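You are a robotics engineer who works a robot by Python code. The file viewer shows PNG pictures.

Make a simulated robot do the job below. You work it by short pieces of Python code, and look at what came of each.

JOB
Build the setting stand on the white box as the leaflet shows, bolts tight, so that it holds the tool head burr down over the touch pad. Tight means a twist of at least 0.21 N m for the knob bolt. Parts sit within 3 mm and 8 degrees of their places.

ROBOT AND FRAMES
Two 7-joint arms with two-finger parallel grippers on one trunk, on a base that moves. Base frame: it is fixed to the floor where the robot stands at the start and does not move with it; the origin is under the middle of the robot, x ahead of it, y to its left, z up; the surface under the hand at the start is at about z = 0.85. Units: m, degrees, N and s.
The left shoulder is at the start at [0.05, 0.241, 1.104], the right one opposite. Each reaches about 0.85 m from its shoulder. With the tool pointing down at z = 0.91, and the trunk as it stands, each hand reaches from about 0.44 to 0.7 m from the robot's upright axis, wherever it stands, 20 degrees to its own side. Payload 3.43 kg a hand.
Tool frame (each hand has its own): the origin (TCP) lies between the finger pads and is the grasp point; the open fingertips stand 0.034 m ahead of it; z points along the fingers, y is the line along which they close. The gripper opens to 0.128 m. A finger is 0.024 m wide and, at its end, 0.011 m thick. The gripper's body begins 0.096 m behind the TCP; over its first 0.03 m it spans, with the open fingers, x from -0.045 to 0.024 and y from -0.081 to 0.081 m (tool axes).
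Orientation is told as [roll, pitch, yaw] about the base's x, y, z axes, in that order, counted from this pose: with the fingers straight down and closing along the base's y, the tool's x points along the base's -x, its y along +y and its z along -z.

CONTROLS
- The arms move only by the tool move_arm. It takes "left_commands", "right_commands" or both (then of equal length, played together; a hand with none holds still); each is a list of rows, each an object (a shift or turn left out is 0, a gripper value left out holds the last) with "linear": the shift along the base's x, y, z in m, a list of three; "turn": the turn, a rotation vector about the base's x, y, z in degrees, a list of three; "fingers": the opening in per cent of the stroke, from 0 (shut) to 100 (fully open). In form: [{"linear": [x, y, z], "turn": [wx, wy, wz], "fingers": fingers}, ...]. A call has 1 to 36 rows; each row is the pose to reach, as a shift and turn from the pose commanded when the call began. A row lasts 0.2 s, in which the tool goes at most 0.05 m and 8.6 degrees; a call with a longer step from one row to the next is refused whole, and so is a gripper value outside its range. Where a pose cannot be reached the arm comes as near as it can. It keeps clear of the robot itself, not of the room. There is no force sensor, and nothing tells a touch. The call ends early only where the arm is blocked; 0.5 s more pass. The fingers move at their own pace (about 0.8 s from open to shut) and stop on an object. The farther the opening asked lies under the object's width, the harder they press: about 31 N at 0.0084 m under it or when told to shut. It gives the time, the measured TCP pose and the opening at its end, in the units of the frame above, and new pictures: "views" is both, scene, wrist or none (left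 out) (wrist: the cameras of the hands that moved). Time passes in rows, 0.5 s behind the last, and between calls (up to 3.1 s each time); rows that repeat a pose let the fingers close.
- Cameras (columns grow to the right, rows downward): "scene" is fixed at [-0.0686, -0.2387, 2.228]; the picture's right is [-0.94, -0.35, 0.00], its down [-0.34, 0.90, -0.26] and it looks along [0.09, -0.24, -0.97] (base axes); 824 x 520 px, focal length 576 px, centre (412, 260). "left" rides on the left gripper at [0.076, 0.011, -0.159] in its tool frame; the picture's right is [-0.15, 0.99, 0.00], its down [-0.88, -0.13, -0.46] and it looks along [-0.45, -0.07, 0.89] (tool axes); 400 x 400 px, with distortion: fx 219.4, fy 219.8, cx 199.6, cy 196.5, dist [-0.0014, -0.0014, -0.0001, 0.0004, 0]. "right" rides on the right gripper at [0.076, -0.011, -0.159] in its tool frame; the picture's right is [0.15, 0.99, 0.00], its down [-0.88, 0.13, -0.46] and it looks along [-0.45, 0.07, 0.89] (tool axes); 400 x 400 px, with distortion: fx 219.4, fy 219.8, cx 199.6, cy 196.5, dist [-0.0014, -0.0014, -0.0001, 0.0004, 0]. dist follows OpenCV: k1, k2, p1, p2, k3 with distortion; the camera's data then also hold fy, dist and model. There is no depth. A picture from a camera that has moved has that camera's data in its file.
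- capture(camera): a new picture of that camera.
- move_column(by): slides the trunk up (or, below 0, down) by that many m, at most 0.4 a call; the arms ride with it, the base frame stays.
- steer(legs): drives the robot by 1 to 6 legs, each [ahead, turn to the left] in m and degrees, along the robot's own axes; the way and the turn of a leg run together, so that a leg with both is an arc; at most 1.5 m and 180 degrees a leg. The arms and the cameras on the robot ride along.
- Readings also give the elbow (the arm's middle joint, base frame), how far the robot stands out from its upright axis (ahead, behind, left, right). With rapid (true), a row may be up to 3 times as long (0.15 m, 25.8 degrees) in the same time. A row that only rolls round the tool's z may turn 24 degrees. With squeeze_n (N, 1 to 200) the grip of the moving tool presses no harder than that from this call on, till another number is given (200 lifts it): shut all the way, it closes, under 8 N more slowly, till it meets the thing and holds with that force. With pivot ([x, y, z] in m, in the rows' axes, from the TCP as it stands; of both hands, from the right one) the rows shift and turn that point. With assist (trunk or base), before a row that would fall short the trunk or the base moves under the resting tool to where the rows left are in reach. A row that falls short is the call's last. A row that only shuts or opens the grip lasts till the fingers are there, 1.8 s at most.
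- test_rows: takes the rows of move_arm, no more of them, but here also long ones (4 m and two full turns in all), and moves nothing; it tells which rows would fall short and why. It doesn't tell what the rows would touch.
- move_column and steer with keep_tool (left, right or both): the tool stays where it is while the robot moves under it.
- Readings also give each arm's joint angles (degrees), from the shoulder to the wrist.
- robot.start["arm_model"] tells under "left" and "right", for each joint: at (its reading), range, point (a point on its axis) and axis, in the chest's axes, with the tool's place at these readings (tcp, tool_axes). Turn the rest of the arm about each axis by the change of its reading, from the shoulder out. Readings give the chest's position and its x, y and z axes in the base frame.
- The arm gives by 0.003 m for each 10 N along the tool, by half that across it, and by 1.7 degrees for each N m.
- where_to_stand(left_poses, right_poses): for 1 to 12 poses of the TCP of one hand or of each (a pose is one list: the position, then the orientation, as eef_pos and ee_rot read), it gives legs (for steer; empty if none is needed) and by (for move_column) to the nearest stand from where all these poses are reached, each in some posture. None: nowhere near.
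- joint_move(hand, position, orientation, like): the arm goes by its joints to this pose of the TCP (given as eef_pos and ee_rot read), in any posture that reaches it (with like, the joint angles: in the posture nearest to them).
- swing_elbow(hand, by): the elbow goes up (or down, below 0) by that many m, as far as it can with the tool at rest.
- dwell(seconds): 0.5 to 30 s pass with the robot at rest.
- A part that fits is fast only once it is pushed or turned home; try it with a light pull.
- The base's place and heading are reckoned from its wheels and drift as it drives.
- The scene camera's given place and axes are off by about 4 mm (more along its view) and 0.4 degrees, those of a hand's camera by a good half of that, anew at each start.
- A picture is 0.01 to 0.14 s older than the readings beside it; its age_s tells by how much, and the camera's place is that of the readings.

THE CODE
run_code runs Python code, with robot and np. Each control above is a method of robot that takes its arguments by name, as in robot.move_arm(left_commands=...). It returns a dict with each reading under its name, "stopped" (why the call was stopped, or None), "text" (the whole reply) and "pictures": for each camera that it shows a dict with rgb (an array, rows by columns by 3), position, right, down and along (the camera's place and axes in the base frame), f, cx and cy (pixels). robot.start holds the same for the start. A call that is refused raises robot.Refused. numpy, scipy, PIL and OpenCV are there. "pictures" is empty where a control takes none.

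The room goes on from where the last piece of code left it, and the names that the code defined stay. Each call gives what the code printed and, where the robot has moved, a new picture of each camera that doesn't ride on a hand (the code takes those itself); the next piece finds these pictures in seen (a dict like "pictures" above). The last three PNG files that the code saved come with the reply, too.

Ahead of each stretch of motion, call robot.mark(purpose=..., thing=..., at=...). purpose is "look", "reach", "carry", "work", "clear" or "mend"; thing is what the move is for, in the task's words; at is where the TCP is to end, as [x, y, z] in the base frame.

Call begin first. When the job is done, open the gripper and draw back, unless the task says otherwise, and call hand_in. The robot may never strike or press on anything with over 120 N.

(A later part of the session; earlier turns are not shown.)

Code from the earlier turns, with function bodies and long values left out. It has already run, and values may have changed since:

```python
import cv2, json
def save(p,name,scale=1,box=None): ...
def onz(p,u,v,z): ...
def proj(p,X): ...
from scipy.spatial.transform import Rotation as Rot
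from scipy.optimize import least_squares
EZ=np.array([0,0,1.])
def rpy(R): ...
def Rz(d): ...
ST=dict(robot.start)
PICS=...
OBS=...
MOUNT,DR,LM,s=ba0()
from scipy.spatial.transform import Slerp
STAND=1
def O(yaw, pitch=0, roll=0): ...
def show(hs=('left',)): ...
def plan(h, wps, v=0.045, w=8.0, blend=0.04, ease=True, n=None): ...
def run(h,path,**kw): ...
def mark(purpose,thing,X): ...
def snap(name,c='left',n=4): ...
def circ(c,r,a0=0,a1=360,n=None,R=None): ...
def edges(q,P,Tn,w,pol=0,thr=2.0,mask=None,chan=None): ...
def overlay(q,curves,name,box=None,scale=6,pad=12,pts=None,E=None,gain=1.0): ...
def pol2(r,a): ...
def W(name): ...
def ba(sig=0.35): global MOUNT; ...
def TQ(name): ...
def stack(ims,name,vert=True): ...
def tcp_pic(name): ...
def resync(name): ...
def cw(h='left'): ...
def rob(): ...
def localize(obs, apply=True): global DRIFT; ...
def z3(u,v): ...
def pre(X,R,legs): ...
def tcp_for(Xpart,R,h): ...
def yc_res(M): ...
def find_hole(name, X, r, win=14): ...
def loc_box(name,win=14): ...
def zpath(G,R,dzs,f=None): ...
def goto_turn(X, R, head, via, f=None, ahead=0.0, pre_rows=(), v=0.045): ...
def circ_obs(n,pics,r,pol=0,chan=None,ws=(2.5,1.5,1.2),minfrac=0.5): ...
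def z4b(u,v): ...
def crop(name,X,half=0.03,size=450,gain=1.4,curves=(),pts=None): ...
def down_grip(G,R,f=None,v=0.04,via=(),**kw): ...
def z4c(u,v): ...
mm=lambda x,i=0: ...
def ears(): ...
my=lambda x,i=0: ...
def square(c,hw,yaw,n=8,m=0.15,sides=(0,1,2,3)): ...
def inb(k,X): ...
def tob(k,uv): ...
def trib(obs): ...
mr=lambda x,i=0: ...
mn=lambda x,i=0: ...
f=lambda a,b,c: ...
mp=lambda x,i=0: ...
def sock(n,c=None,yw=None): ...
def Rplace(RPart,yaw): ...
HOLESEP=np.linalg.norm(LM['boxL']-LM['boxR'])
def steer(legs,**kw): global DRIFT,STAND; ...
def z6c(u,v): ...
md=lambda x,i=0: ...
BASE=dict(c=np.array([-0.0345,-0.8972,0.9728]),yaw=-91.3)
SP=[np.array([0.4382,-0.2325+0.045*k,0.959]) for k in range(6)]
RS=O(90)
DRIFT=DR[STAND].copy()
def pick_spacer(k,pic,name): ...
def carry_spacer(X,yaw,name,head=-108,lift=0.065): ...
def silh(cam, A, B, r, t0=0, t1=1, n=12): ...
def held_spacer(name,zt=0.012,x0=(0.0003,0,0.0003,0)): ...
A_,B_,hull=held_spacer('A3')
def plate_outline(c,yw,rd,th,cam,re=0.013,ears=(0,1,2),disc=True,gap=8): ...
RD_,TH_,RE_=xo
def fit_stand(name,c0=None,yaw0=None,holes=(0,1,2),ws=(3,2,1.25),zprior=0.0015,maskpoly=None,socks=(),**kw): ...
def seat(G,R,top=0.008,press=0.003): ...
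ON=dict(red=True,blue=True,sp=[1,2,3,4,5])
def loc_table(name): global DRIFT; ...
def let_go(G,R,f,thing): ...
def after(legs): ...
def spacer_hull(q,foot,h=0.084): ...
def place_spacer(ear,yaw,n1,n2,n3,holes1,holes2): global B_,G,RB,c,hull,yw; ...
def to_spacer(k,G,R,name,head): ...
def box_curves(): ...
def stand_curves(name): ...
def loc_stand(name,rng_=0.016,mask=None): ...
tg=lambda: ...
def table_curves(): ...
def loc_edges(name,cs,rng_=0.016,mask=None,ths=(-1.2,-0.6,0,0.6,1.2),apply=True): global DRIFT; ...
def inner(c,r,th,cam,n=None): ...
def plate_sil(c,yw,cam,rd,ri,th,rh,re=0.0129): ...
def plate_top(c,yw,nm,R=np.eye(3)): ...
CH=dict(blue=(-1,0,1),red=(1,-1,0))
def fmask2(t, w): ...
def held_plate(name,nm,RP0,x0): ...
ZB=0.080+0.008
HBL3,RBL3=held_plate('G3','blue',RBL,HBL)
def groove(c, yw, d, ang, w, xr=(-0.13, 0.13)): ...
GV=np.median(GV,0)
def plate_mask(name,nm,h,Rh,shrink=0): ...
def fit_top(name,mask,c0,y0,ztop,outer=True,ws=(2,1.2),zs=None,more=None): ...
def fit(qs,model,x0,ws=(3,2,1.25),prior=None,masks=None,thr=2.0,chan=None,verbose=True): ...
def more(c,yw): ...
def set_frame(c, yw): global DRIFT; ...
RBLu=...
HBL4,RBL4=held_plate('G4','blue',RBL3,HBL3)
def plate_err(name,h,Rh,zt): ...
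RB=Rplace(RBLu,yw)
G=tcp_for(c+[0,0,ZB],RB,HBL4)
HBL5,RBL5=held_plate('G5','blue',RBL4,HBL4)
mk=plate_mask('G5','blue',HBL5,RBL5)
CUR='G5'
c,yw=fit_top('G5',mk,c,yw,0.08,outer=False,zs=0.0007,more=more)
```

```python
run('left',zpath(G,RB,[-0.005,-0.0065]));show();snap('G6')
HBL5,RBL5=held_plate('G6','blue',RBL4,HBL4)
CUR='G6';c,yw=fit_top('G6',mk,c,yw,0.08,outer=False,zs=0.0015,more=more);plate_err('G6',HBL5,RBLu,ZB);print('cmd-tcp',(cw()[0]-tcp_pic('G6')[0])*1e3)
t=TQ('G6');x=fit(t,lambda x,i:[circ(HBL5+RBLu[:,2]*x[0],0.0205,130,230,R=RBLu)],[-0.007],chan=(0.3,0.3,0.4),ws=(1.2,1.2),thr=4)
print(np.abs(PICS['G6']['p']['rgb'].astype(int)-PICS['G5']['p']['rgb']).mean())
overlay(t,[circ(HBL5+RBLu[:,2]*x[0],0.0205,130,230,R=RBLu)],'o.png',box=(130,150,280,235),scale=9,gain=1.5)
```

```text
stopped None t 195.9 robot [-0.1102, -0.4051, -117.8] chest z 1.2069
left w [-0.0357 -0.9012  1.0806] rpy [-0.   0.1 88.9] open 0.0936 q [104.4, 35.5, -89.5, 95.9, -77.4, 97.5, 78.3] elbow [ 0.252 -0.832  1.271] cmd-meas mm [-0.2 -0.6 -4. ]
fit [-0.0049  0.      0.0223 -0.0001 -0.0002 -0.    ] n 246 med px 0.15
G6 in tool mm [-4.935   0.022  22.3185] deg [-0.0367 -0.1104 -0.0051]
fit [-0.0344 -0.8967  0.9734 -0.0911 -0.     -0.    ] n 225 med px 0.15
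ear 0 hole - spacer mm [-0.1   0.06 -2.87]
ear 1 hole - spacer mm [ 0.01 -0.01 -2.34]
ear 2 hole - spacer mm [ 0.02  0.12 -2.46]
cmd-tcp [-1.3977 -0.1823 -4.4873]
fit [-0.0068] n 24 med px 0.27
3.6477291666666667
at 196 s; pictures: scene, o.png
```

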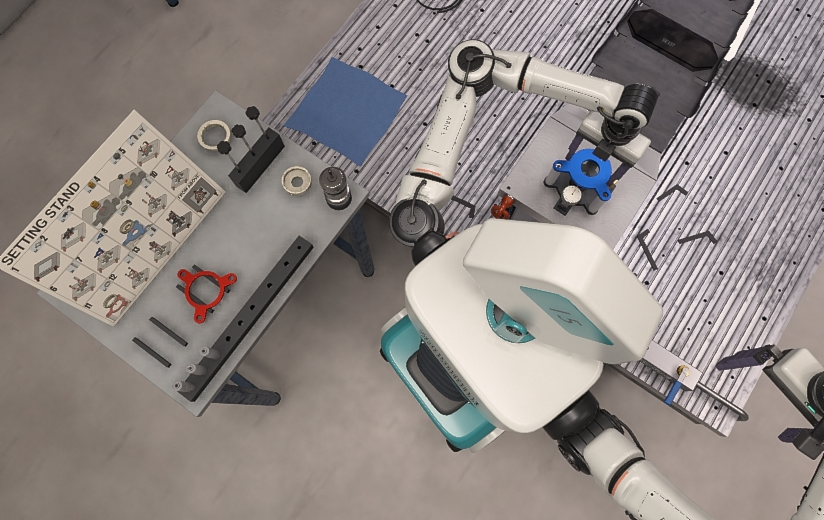

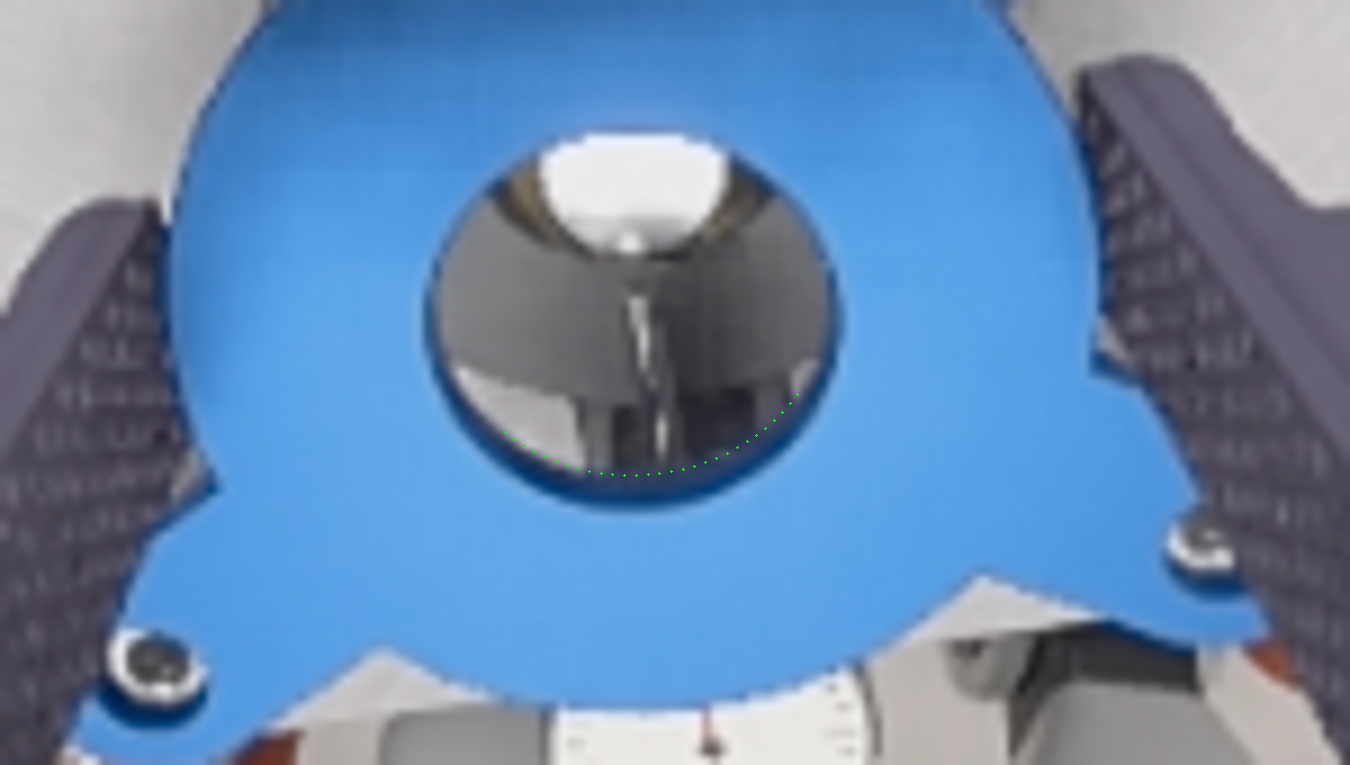

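```python
ZB=0.0858;ON['blue']=False
G=G+[0,0,-0.0024];let_go(G,RB,84,'blue plate')
RC_=O(0);CUP=LM['cup'].copy();GC=CUP+[0,0,-0.012+0.034];mark('reach','cream cup',GC)
H=GC*[1,1,0]+[0,0,1.10];Xc,Rc=pre(H,RC_,[[0,-65-rob()[2]]]);up=G+[0,0,0.045]
ok=goto_turn(H,RC_,-65,[(up,RB),((up+Xc)/2+[0,0,.012],O((89+rpy(Rc)[2])/2))],f=72)
show();snap('H1');save(PICS['H1']['p'],'l.png',3,(0,0,400,260))
```

```text
every row is in reach
taken [ -0.037  -0.411 -65.364] t 203.2
stopped None t 203.2 robot [-0.1123, -0.4048, -76.4] chest z 1.208
left w [ 0.5548 -0.554   1.102 ] rpy [-0.2 -0.2 -0.5] open 0.0923 q [103.2, 82.9, -80.9, 100.3, -84.3, 111.4, -96.6] elbow [ 0.501 -0.275  1.227] cmd-meas mm [0. 0. 0.]
at 203 s; pictures: scene, l.png
```

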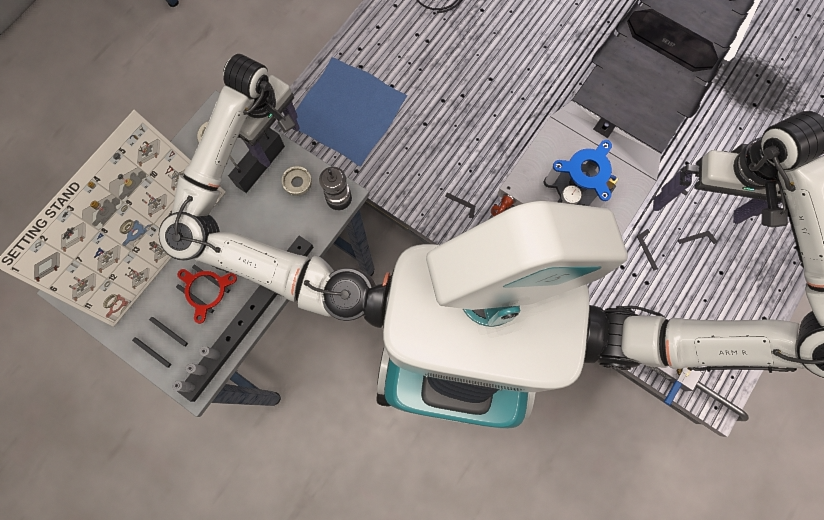

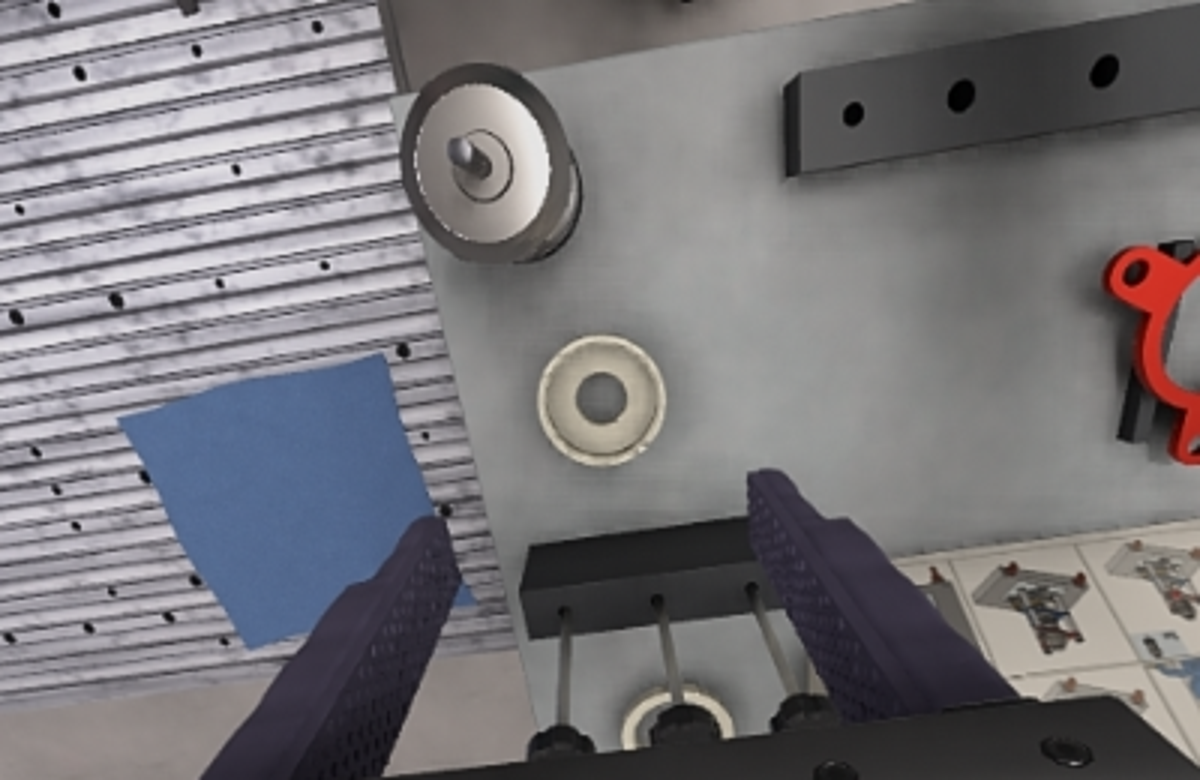

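```python
localize([('H1',LM['padhole'],z3(853,114)),('H1',LM['nozhole']*[1,1,0]+[0,0,.879],z3(960,95)),('H1',LM['hole1'],z3(752,589)),('H1',LM['hole2'],z3(658,600)),('H1',LM['hole3'],z3(565,611)),('H1',LM['redA'],z3(1136,273))])
OBS['hole1']['H1']=z3(752,589);OBS['hole2']['H1']=z3(658,600);OBS['hole3']['H1']=z3(565,611)
circ_obs('padhole',['H1'],.0046,1);circ_obs('nozhole',['H1'],.0063,1);circ_obs('redA',['H1'],.006,1,chan=(1,-1,0));circ_obs('cup',['H1'],.037,-1)
OBS['burr']['H1']=z3(459,151)
for n in ('boxL','boxR'): OBS[n]={k:v for k,v in OBS[n].items()}
ba();DRIFT=DR[STAND].copy();print(LM['cup'],LM['burr'])
resync('H1');CUP=onz(W('H1'),*OBS['cup']['H1'],LM['cup'][2]);GC=CUP+[0,0,-0.012+0.034]
down_grip(GC,RC_,via=[(GC+[0,0,0.17],RC_)]);show();snap('H2');Tp,Rp_=tcp_pic('H2');print((Tp-GC)*1e3,rpy(Rp_),'expected',Rp_.T@(CUP-Tp))
save(PICS['H2']['p'],'l.png',4,(70,30,330,260))
```

```text
localized [ -0.037  -0.411 -65.364] -> [ -0.039  -0.412 -64.991] res [ 0.1  0.1  0.2  0.3 -0.1 -0.3 -0.3  0.2  0.   0.1  0.  -0.5]
padhole H1 (array([0.1, 0.1]), np.float64(4.8)) | 
nozhole H1 (array([0.6, 0. ]), np.float64(6.3)) | 
redA H1 (array([-0.1,  0.4]), np.float64(6.0)) | 
cup H1 (array([0. , 0.1]), np.float64(37.0)) | 
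rms 0.4288915045658353 left [-0.1325 -0.5293 -0.1451 -0.4577  1.1517 -0.475 ] sd [0.276  0.8748 0.712  1.2984 1.0843 1.3527]
[ 0.5559 -0.5494  0.8713] [ 0.4453 -0.5773  1.0242]
every row is in reach
stopped None t 205.9 robot [-0.1123, -0.4048, -76.3] chest z 1.208
left w [ 0.5563 -0.5494  0.8951] rpy [ 0.3 -0.1  0. ] open 0.0055 q [79.6, 85.4, -93.3, 102.8, -93.9, 77.2, -97.5] elbow [ 0.499 -0.266  1.202] cmd-meas mm [-0.2 -0.  -1.8]
[-0.2819  1.3153  1.6053] [ 0.1922 -0.0337  0.0455] expected [-0.0003 -0.0014  0.0236]
at 206 s; pictures: scene, l.png
```

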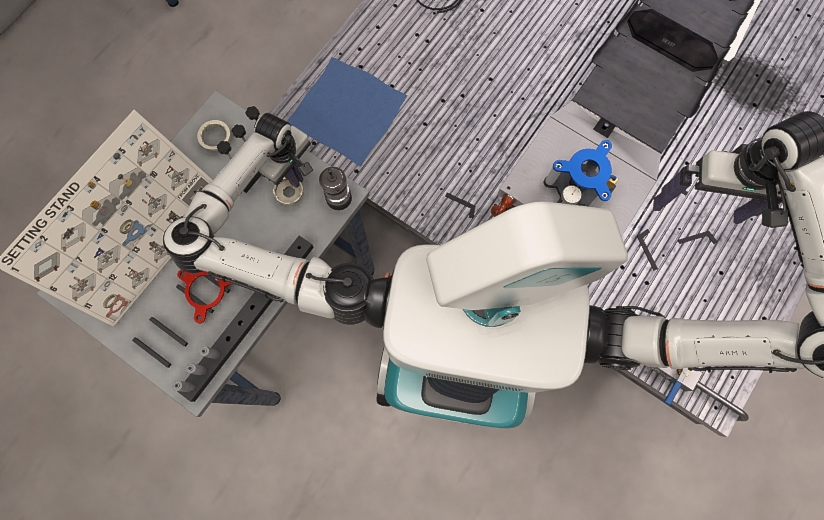

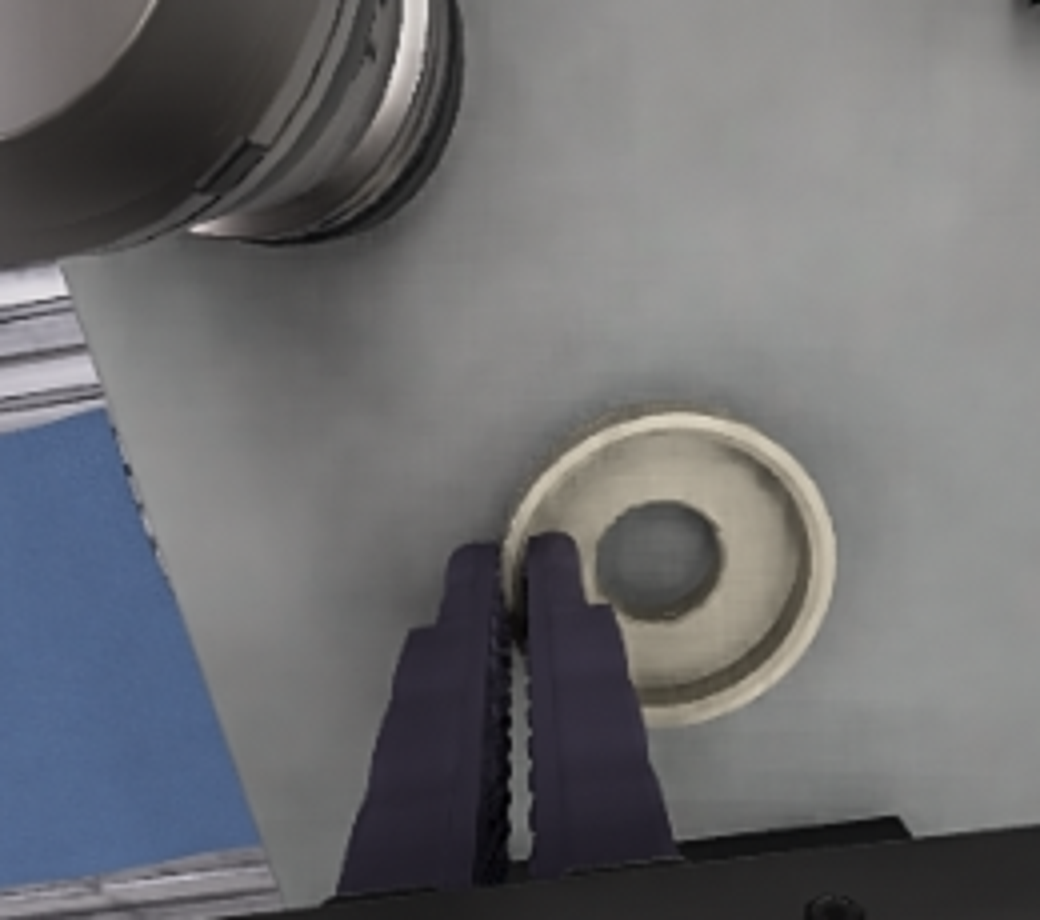

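```python
def held_cup(name,x0,R0=np.diag([1.,-1,-1])):
    t=TQ(name)
    def m(x,i=0):
        R=Rot.from_rotvec([x[3]*10,x[4]*10,0]).as_matrix()@R0;c=np.array(x[:3])
        return [circ(c,0.037,n=100,R=R),circ(c,x[5],n=100,R=R)+(1,),circ(c+R[:,2]*x[7],x[6],-10,170,n=30,R=R)+(1,)]
    x=fit(t,m,x0,ws=(4,2,1.2),masks=[fmask2(t,PICS[name]['width'])],prior=[1,1,1,1,1,1,.001,.004]);held_cup.curves=m(x);print('tilt deg',np.degrees(x[3:5]*10));return x
xc=held_cup('H2',[0,0.034,0.023,0,0,0.032,0.015,-0.01])
overlay(TQ('H2'),held_cup.curves,'o.png',scale=9,pad=12,gain=1.3)
```

```text
fit [-0.0001  0.0335  0.0238 -0.001   0.0007  0.0318  0.0157 -0.0107] n 124 med px 0.18
tilt deg [-0.5627  0.4252]
at 206 s; pictures: o.png
```

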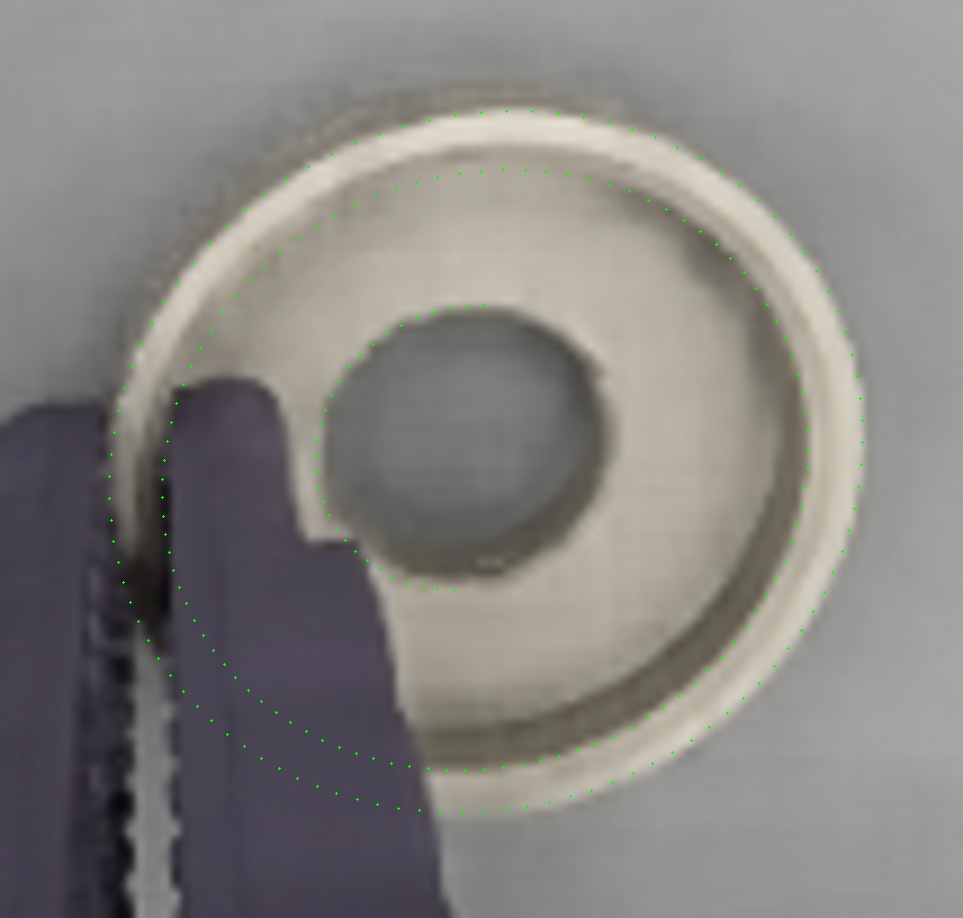

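```python
HC=np.array([xc[0],xc[1],0.0238+0.016]);RB=O(-35)
P0,R_=cw();mark('carry','cream cup',tcp_for(BASE['c']+[0,0,ZB],RB,HC))
H=tcp_for(BASE['c']+[0,0,ZB+0.055],RB,HC)
ok=goto_turn(H,RB,-107,[(P0+[0,0,0.21],R_)],v=0.04);show();snap('H3')
xc3=held_cup('H3',xc)
overlay(W('H3'),[],'o.png',box=(0,0,400,260),scale=3)
```

```text
every row is in reach
taken [  -0.038   -0.418 -106.87 ] t 212.3
stopped None t 212.3 robot [-0.1131, -0.4093, -117.1] chest z 1.2097
left w [-0.0499 -0.9245  1.1536] rpy [  0.    0.1 -34.9] open 0.0054 q [111.4, 27.7, -88.7, 81.5, -72.4, 103.6, -51.7] elbow [ 0.22  -0.821  1.313] cmd-meas mm [0. 0. 0.]
fit [-0.0002  0.0337  0.0244 -0.0006  0.0007  0.0317  0.0156 -0.01  ] n 125 med px 0.2
tilt deg [-0.3385  0.3876]
at 212 s; pictures: scene, o.png
```

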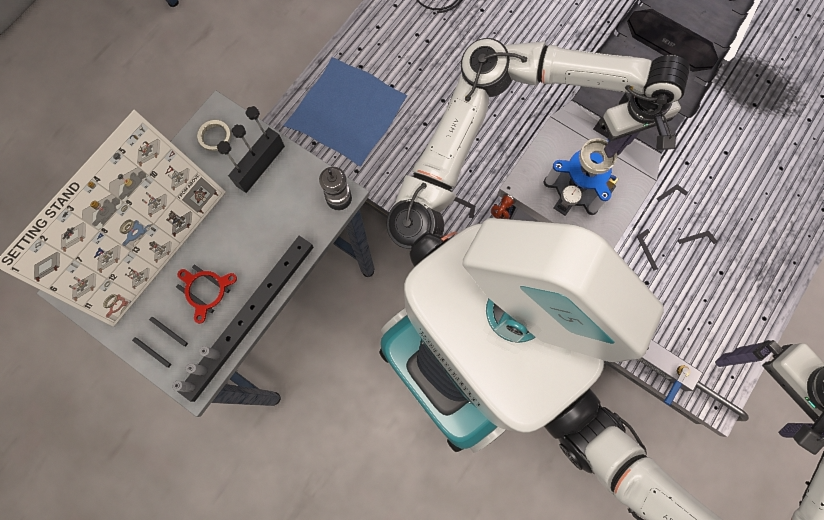

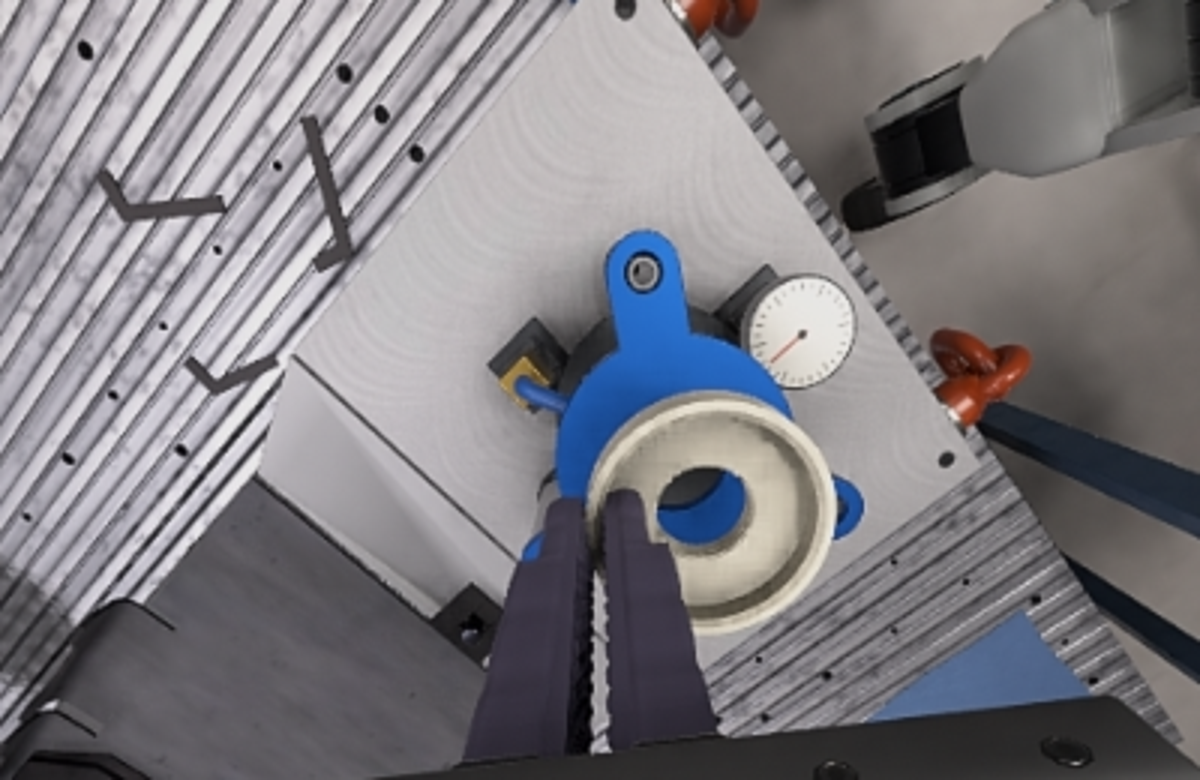

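```python
def polymask(poly,grow=3): return cv2.dilate(cv2.fillPoly(np.zeros((400,400),np.uint8),[np.int32(poly)],1),np.ones((grow,grow),np.uint8))>0
def top_curves(nm,z): return plate_top(BASE['c']+[0,0,z],BASE['yaw'],nm)+[circ(sock('dial')+[0,0,.0558],.02,n=40)]+box_curves()
def fit_plate(name,nm,c0,y0,mask=None,zs=0.001,ws=(3,2,1.25)):
    q=W(name);mk=fmask2(TQ(name),PICS[name]['width']);mk=mk if mask is None else mk|mask
    m=lambda x,i=0:plate_top(np.array(x[:3]),x[3]*1000,nm)
    x=fit(q,m,[*c0,y0/1000],chan=CH[nm],thr=10,masks=[mk],prior=[1,1,zs,1],ws=ws);fit_plate.curves=m(x);return x[:3],x[3]*1000
cupc=np.array([xc3[0],xc3[1],0.024]);hull=cv2.convexHull(np.float32(proj(TQ('H3'),np.vstack([circ(cupc,.038)[0],circ(cupc+[0,0,.016],.038)[0]]))))[:,0]
assert loc_edges('H3',top_curves('blue',ZB),mask=hull)
cb,yb=fit_plate('H3','blue',BASE['c']+[0,0,ZB],BASE['yaw'],polymask(hull));assert fit.res<0.25
HC=np.array([(xc[0]+xc3[0])/2,(xc[1]+xc3[1])/2,0.024+0.016])
resync('H3');G=tcp_for(cb,RB,HC)
run('left',plan('left',[(G+[0,0,0.035],RB),(G+[0,0,0.012],RB)],v=0.018,blend=0.01));snap('H4')
cb,yb=fit_plate('H4','blue',cb,yb,polymask(hull));Tp,Rp_=tcp_pic('H4');print('cup - plate mm',(Tp+Rp_@HC-cb)*1e3,rpy(Rp_))
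overlay(W('H4'),fit_plate.curves,'o.png',scale=6,pad=10,gain=1.2)
```

```text
fit [0.0007 0.0001 0.0005] n 271 med px 0.28
runner-up 0.55 good True robot [  -0.037   -0.418 -107.163]
fit [-0.0339 -0.8973  1.0579 -0.0913] n 144 med px 0.14
fit [-0.0333 -0.8988  1.0588 -0.0912] n 185 med px 0.16
cup - plate mm [ 0.3628 -0.2315 11.6863] [ -0.0778   0.0834 -35.0576]
at 213 s; pictures: scene, o.png
```

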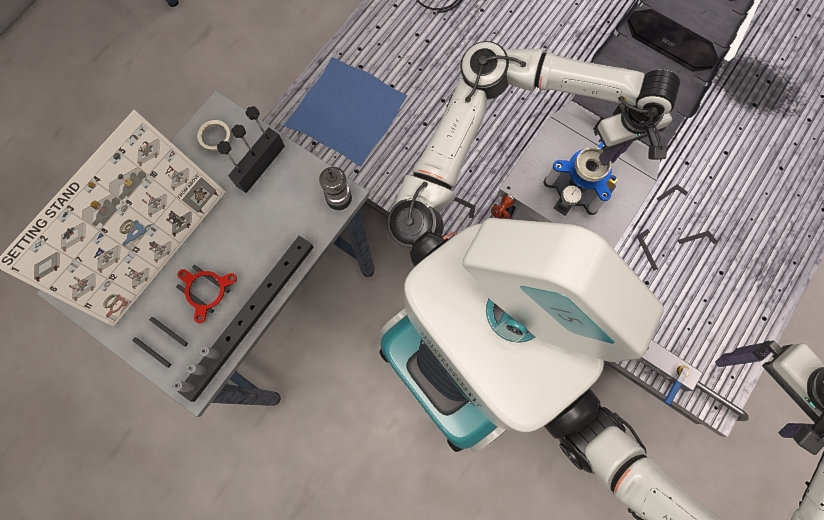

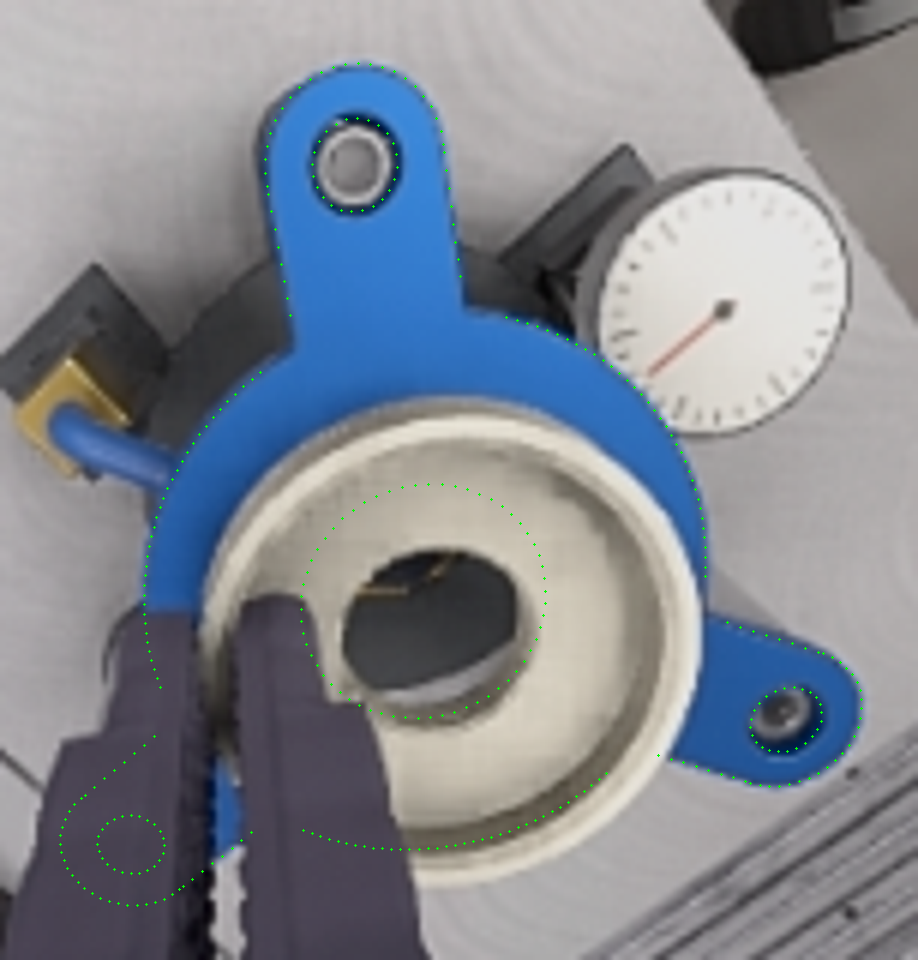

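```python
resync('H4');G=tcp_for(cb,RB,HC);mark('work','cream cup',G)
run('left',zpath(G,RB,[0.010,0.007,0.004,0.001,-0.0015,-0.003]));show();snap('H5')
cb,yb=fit_plate('H5','blue',cb,yb,polymask(hull));Tp,Rp_=tcp_pic('H5');xc5=held_cup('H5',xc3);print('cup - plate mm',(Tp+Rp_@HC-cb)*1e3,'cmd-tcp',(cw()[0]-Tp)*1e3)
overlay(W('H5'),fit_plate.curves[:12],'o.png',scale=6,pad=10,gain=1.2)
```

```text
stopped None t 214.7 robot [-0.113, -0.4093, -117.1] chest z 1.2098
left w [-0.0542 -0.926   1.0991] rpy [  0.1   0.1 -35.2] open 0.0054 q [106.3, 29.2, -90.6, 85.7, -76.1, 98.3, -50.3] elbow [ 0.23  -0.832  1.286] cmd-meas mm [ 1.4 -0.3 -3.3]
fit [-0.0337 -0.8986  1.0583 -0.0912] n 186 med px 0.16
fit [-0.0002  0.0336  0.0242 -0.001   0.001   0.0317  0.0154 -0.0105] n 124 med px 0.16
tilt deg [-0.5748  0.5797]
cup - plate mm [-0.2099  0.3834  0.2536] cmd-tcp [ 0.4988 -0.5919 -2.7543]
at 215 s; pictures: scene, o.png
```

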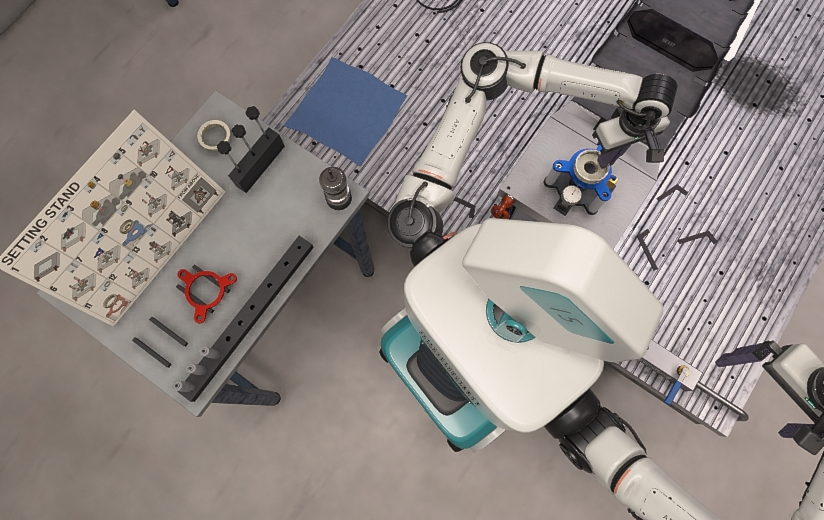

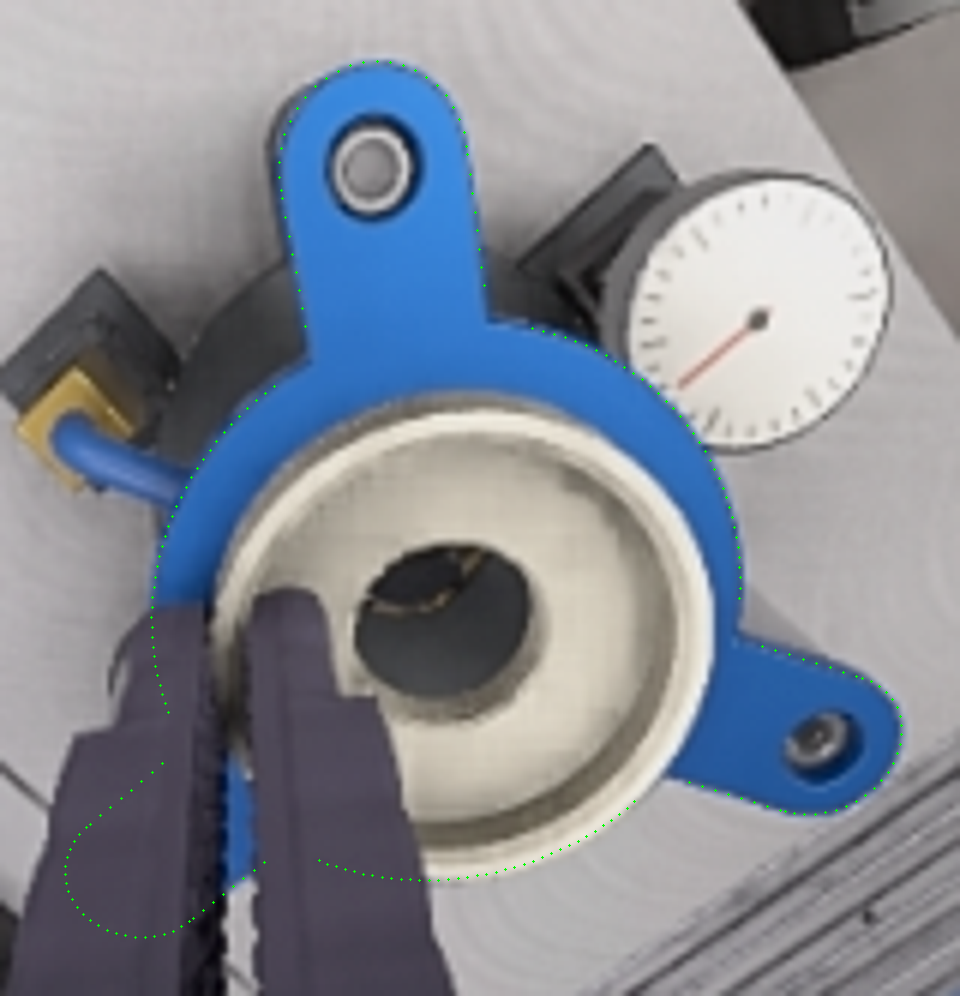

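```python
let_go(G,RB,11,'cream cup')
def to_spacer(k,G,R,name,head,up=0.05):
    mark('reach','spacer',SP[k]+[0,0,0.012]);H=SP[k]*[1,1,0]+[0,0,1.08]
    Xc,Rc=pre(H,RS,[[0,head-rob()[2]]]);U=G+[0,0,up];mid=U+(Xc-U)*0.4;mid[2]=U[2]
    Rm=Slerp([0,1],Rot.from_matrix([R,Rc]))(0.4).as_matrix()
    ok=goto_turn(H,RS,head,[(U,R),(mid,Rm,32)],f=32);show();snap(name);return ok and loc_edges(name,table_curves())
def carry_spacer(X,yaw,name,head=-108,lift=0.065,hov=0.055):
    P0,R_=cw();mark('carry','spacer',X+[0,0,0.092]);H=np.array([X[0],X[1],X[2]+0.092+hov])
    Xc,Rc=pre(H,O(yaw),[[0,head-rob()[2]]]);mid=P0+0.35*(Xc-P0);mid[2]=max(1.10,P0[2]+0.55*(Xc[2]-P0[2]))
    ok=goto_turn(H,O(yaw),head,[(P0+[0,0,lift],R_),(mid,None)],v=0.042);show();snap(name);return ok
def obst_mask(name,ears_up):
    q=W(name);C=BASE['c']+[0,0,ZB];m=polymask(cv2.convexHull(np.float32(proj(q,np.vstack([circ(C,.038)[0],circ(C+[0,0,.016],.038)[0]]))))[:,0])
    for k in ears_up: m|=polymask(spacer_hull(q,C+pol2(.068,BASE['yaw']+120*k)))
    return m
def place_spacer2(ear,yaw,n1,n2,n3,up):
    global cb,yb,G,RB,B_,hull
    A_,B_,hull=held_spacer(n1)
    if not loc_edges(n1,top_curves('blue',ZB)+[circ(BASE['c']+[0,0,ZB+.016],.037,n=60)],rng_=0.02,mask=hull): return 'lost'
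    cb,yb=fit_plate(n1,'blue',BASE['c']+[0,0,ZB],BASE['yaw'],polymask(hull)|obst_mask(n1,up))
    a=overlay(W(n1),fit_plate.curves,None,scale=4,pad=10,gain=1.2)
    if fit.res>0.3 or fit.n<70 or np.linalg.norm(cb-BASE['c']-[0,0,ZB])>0.003: a.save('o.png');return 'check 1'
    resync(n1);RB=O(yaw);tg=lambda:cb+pol2(.068,yb+120*ear);G=tcp_for(tg(),RB,B_)
    run('left',plan('left',[(G+[0,0,0.035],RB),(G+[0,0,0.009],RB)],v=0.022,blend=0.012));snap(n2)
    cb,yb=fit_plate(n2,'blue',cb,yb,polymask(hull)|obst_mask(n2,up));r1,n_=fit.res,fit.n;A4,B4,_=held_spacer(n2);Tp,Rp_=tcp_pic(n2);e=(Tp+Rp_@B_-tg())*1e3;print('foot - hole mm',e,rpy(Rp_),yb)
    a=overlay(W(n2),fit_plate.curves+[circ(tg(),.011)],None,scale=4.5,pad=10,gain=1.2)
    if np.hypot(*e[:2])>2.5 or abs(e[2]-9)>2 or np.linalg.norm(B4-B_)>0.0008 or r1>0.3 or n_<70 or abs(yb-BASE['yaw'])>0.8: a.save('o.png');return 'check 2'
    resync(n2);G=tcp_for(tg(),RB,(B_+B4)/2);mark('work','spacer',G);seat(G,RB,0.008);snap(n3)
    cb,yb=fit_plate(n3,'blue',cb,yb,polymask(hull)|obst_mask(n3,up));A5,B5,_=held_spacer(n3);Tp,Rp_=tcp_pic(n3);e=(Tp+Rp_@B_-tg())*1e3;print('seated: foot - hole mm',e,rpy(Rp_),yb)
    stack([a,overlay(W(n3),fit_plate.curves+[circ(tg(),.011)],None,scale=4.5,pad=10,gain=1.2)],'o.png',vert=False);return abs(e[2])<1.3
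if to_spacer(3,G,RB,'I1',-25,up=0.04):
    X=pick_spacer(3,'I1','I2');ON['sp'].remove(3)
    if 0.019<ST['left_width']<0.023 and carry_spacer(ears()[2]+[0,0,ZB],15,'I3'): print(place_spacer2(2,15,'I3','I4','I5',()))
```

```text
every row is in reach
taken [ -0.039  -0.415 -25.325] t 222.3
stopped None t 222.3 robot [-0.1145, -0.4063, -37.8] chest z 1.207
left w [ 0.4479 -0.1045  1.0806] rpy [ 0.   0.1 88.8] open 0.0415 q [109.1, 96.7, -86.4, 112.8, -82.9, 111.6, -48.4] elbow [0.228 0.072 1.204] cmd-meas mm [0. 0. 0.]
fit [ 0.0052 -0.0045 -0.001 ] n 247 med px 0.2
runner-up 0.52 good True robot [ -0.041  -0.416 -24.778]
spacer at [ 0.4379 -0.097   0.9587]
every row is in reach
stopped None t 224.4 robot [-0.1145, -0.4063, -37.8] chest z 1.207
left w [ 0.4369 -0.0975  0.9698] rpy [ 0.1  0.1 90. ] open 0.0211 q [97.5, 102.1, -96.7, 117.6, -90.9, 91.5, -49.7] elbow [0.195 0.081 1.199] cmd-meas mm [1.  0.5 0.9]
tcp-G [ 0.2155  0.0877 -0.2237] [ 0.2647  0.0554 89.9515] expected in tool [0.0001 0.0002 0.0118]
every row is in reach
taken [  -0.038   -0.415 -108.163] t 231.7
stopped None t 231.7 robot [-0.1118, -0.4059, -118.6] chest z 1.207
left w [-0.0901 -0.8591  1.2032] rpy [ 0.   0.  15.3] open 0.0211 q [122.3, 23.3, -91.9, 85.0, -61.0, 103.0, 8.3] elbow [ 0.196 -0.805  1.361] cmd-meas mm [0. 0. 0.]
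fit [ 0.0006  0.      0.0001 -0.0003] n 73 med px 0.14
fit [-0.0033 -0.0003  0.0004] n 317 med px 0.37
runner-up 0.68 good False robot [  -0.038   -0.415 -108.163]
lost
at 232 s; pictures: scene
```

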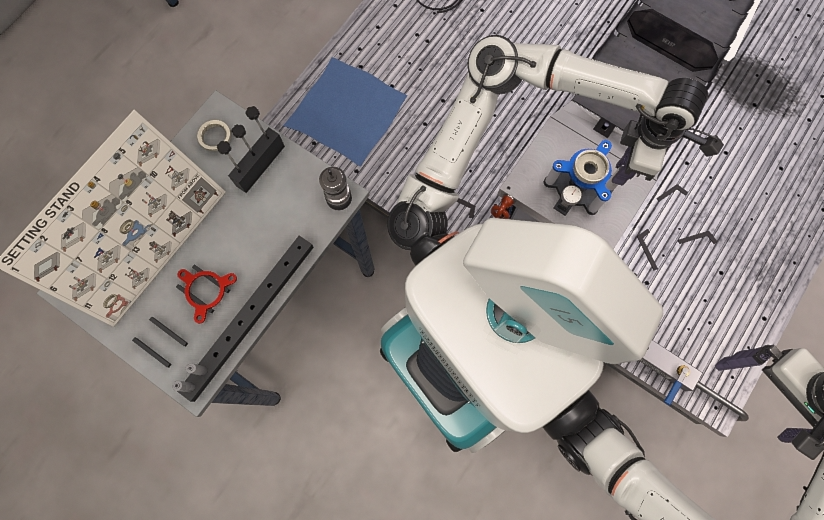

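```python
cb,yb=fit_plate('I3','blue',BASE['c']+[-0.0033,-0.0003,ZB],BASE['yaw']+0.2,polymask(hull)|obst_mask('I3',()))
overlay(W('I3'),fit_plate.curves,'o.png',scale=7,pad=25,gain=1.2)
```

```text
fit [-0.0378 -0.8973  1.0591 -0.0913] n 167 med px 0.11
at 232 s; pictures: o.png
```

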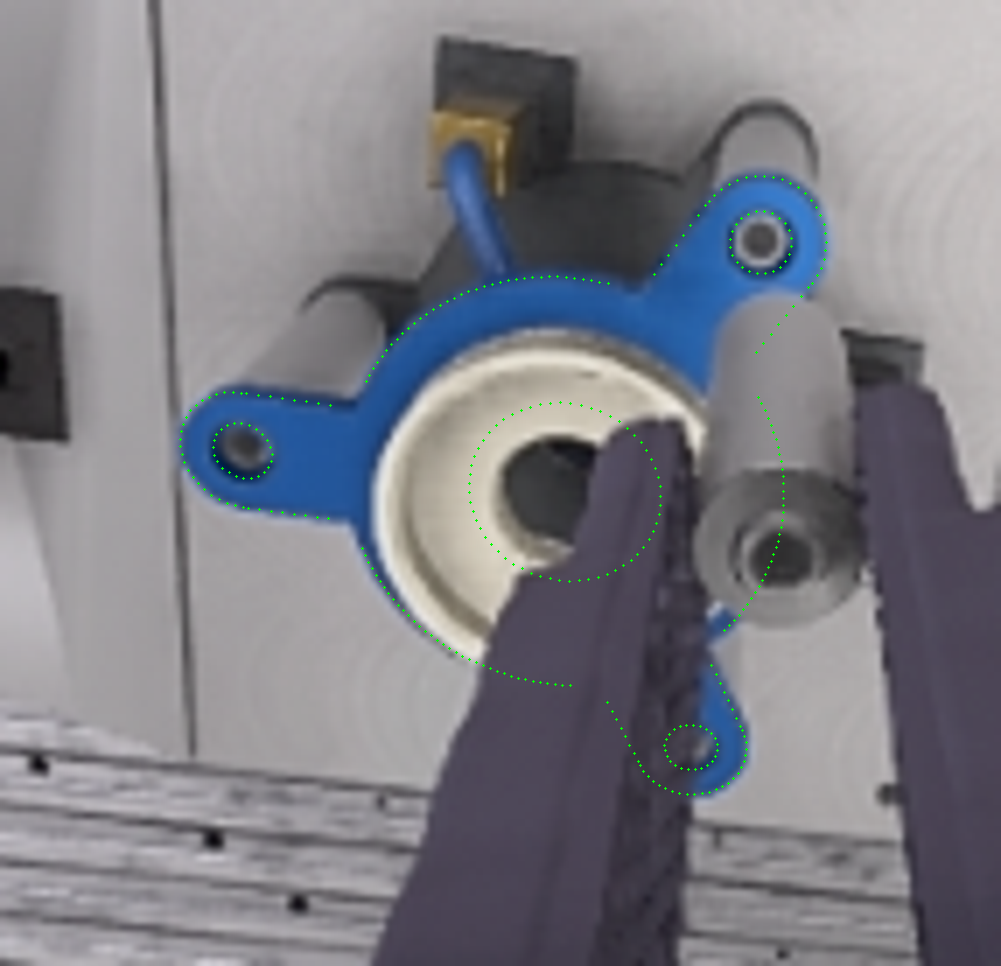

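```python
def box_curves():
    ex=(LM['boxL']-LM['boxR']);ex[2]=0;ex/=np.linalg.norm(ex);ey=np.cross(EZ,ex);o=(LM['boxL']+LM['boxR'])/2;o[2]=0.9594;f=lambda a,b:o+a*ex+b*ey
    return [circ(f(s*HOLESEP/2,0),.0043,n=16) for s in (-1,1)]+[(P[::3],Tn[::3]) for P,Tn,_ in groove(BASE['c'],BASE['yaw'],GV[0],GV[1]*1000,GV[2])]
def top_curves(nm,z): 
    cs=plate_top(BASE['c']+[0,0,z],BASE['yaw'],nm);cs.pop(12)
    return cs+[circ(sock('dial')+[0,0,.0558],.02,n=40)]+box_curves()
print(place_spacer2(2,15,'I3','I4','I5',()))
```

```text
fit [ 0.0006  0.      0.0001 -0.0003] n 73 med px 0.14
fit [-0.0032 -0.0003  0.0003] n 290 med px 0.34
runner-up 0.6 good True robot [  -0.034   -0.414 -108.356]
fit [-0.0347 -0.8972  1.0591 -0.0915] n 170 med px 0.11
fit [-0.0338 -0.8977  1.0598 -0.0913] n 151 med px 0.13
fit [ 0.0006  0.0005  0.0002 -0.0003] n 75 med px 0.16
foot - hole mm [-0.1857  0.1203  7.8631] [-0.0596 -0.1174 15.1756] -91.31289637425834
fit [-0.0341 -0.8965  1.059  -0.0914] n 145 med px 0.15
fit [ 0.0008  0.0003  0.0004 -0.0002] n 74 med px 0.18
seated: foot - hole mm [ 1.0138 -0.233  -0.6966] [-0.0501 -0.0117 14.674 ] -91.38036026198488
True
at 234 s; pictures: scene, o.png
```

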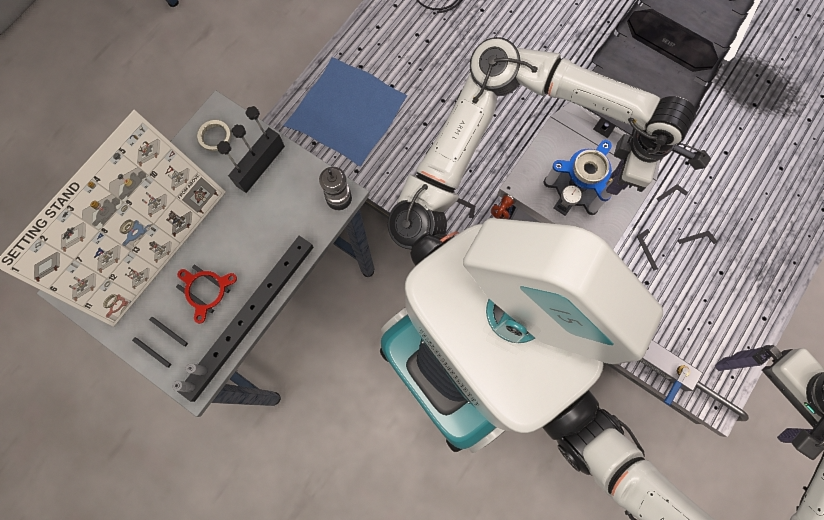

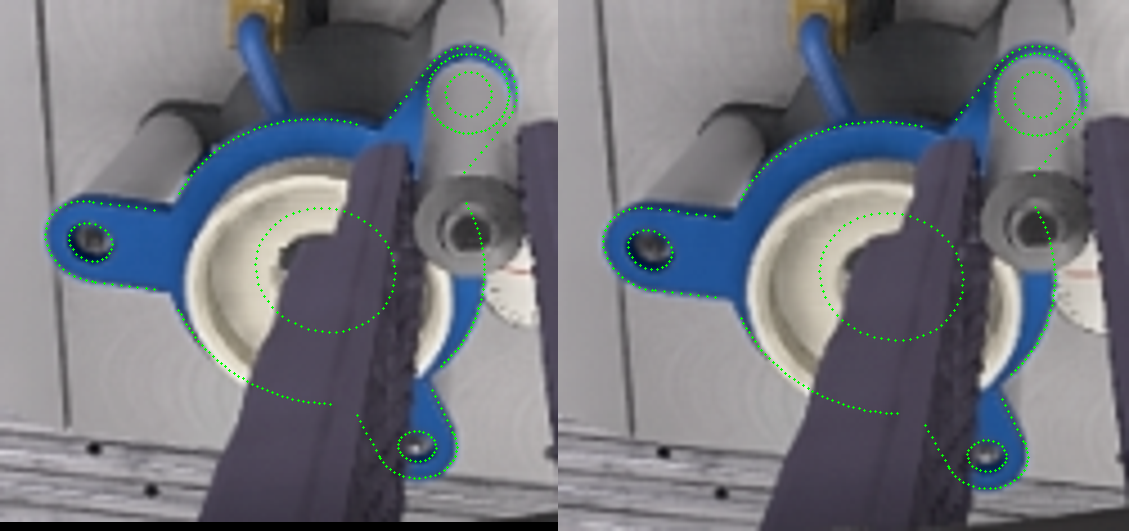

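```python
G=G+[-0.0006,0.0002,0];let_go(G,RB,30,'spacer')
if to_spacer(4,G,RB,'J1',-23):
    X=pick_spacer(4,'J1','J2');ON['sp'].remove(4)
    if 0.019<ST['left_width']<0.023 and carry_spacer(ears()[0]+[0,0,ZB],15,'J3'): print(place_spacer2(0,15,'J3','J4','J5',(2,)))
```

```text
every row is in reach
taken [ -0.032  -0.409 -22.906] t 242.1
stopped None t 242.1 robot [-0.1097, -0.4012, -35.8] chest z 1.2073
left w [ 0.4422 -0.0562  1.0793] rpy [ 0.2  0.2 89.3] open 0.0411 q [117.7, 98.5, -93.8, 109.0, -85.6, 113.6, -56.1] elbow [0.207 0.078 1.196] cmd-meas mm [0. 0. 0.]
fit [ 0.0082 -0.0027 -0.0007] n 191 med px 0.17
runner-up 0.55 good True robot [ -0.038  -0.41  -22.482]
spacer at [ 0.438  -0.0522  0.9587]
every row is in reach
stopped None t 244.2 robot [-0.1097, -0.4012, -35.8] chest z 1.2049
left w [ 0.4365 -0.0523  0.9686] rpy [ 0.2  0.2 89.8] open 0.0209 q [108.5, 103.1, -105.1, 112.3, -92.4, 94.4, -58.1] elbow [0.176 0.093 1.185] cmd-meas mm [1.5 0.2 2.1]
tcp-G [-1.985   1.893  -0.8345] [ 0.3214  0.1313 89.7418] expected in tool [ 0.0019 -0.0021  0.0112]
every row is in reach
taken [  -0.04    -0.414 -107.828] t 251.7
stopped None t 251.7 robot [-0.1128, -0.4047, -118.5] chest z 1.2063
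left w [-0.0228 -0.9687  1.2064] rpy [ 0.3  0.2 16.2] open 0.0209 q [120.5, 26.6, -97.4, 66.9, -66.9, 106.2, -14.3] elbow [ 0.215 -0.81   1.347] cmd-meas mm [0. 0. 0.]
fit [ 0.0005 -0.0001 -0.0003 -0.0002] n 71 med px 0.12
fit [ 0.0024 -0.0005  0.0014] n 407 med px 0.3
runner-up 0.69 good True robot [  -0.035   -0.414 -108.616]
fit [-0.035  -0.8974  1.0596 -0.0915] n 194 med px 0.13
fit [-0.0347 -0.8985  1.0603 -0.0918] n 123 med px 0.11
fit [ 0.0005  0.0001 -0.0002 -0.0003] n 73 med px 0.15
foot - hole mm [ 0.3813 -0.1166  8.5726] [ 0.2044  0.0582 14.8355] -91.75953650676759
fit [-0.0357 -0.898   1.0593 -0.0918] n 116 med px 0.14
fit [ 0.0005  0.0001 -0.0002 -0.0003] n 72 med px 0.14
seated: foot - hole mm [ 0.4894  0.675  -0.8226] [ 0.0948  0.1148 14.9503] -91.76193714396842
True
at 254 s; pictures: scene, o.png
```

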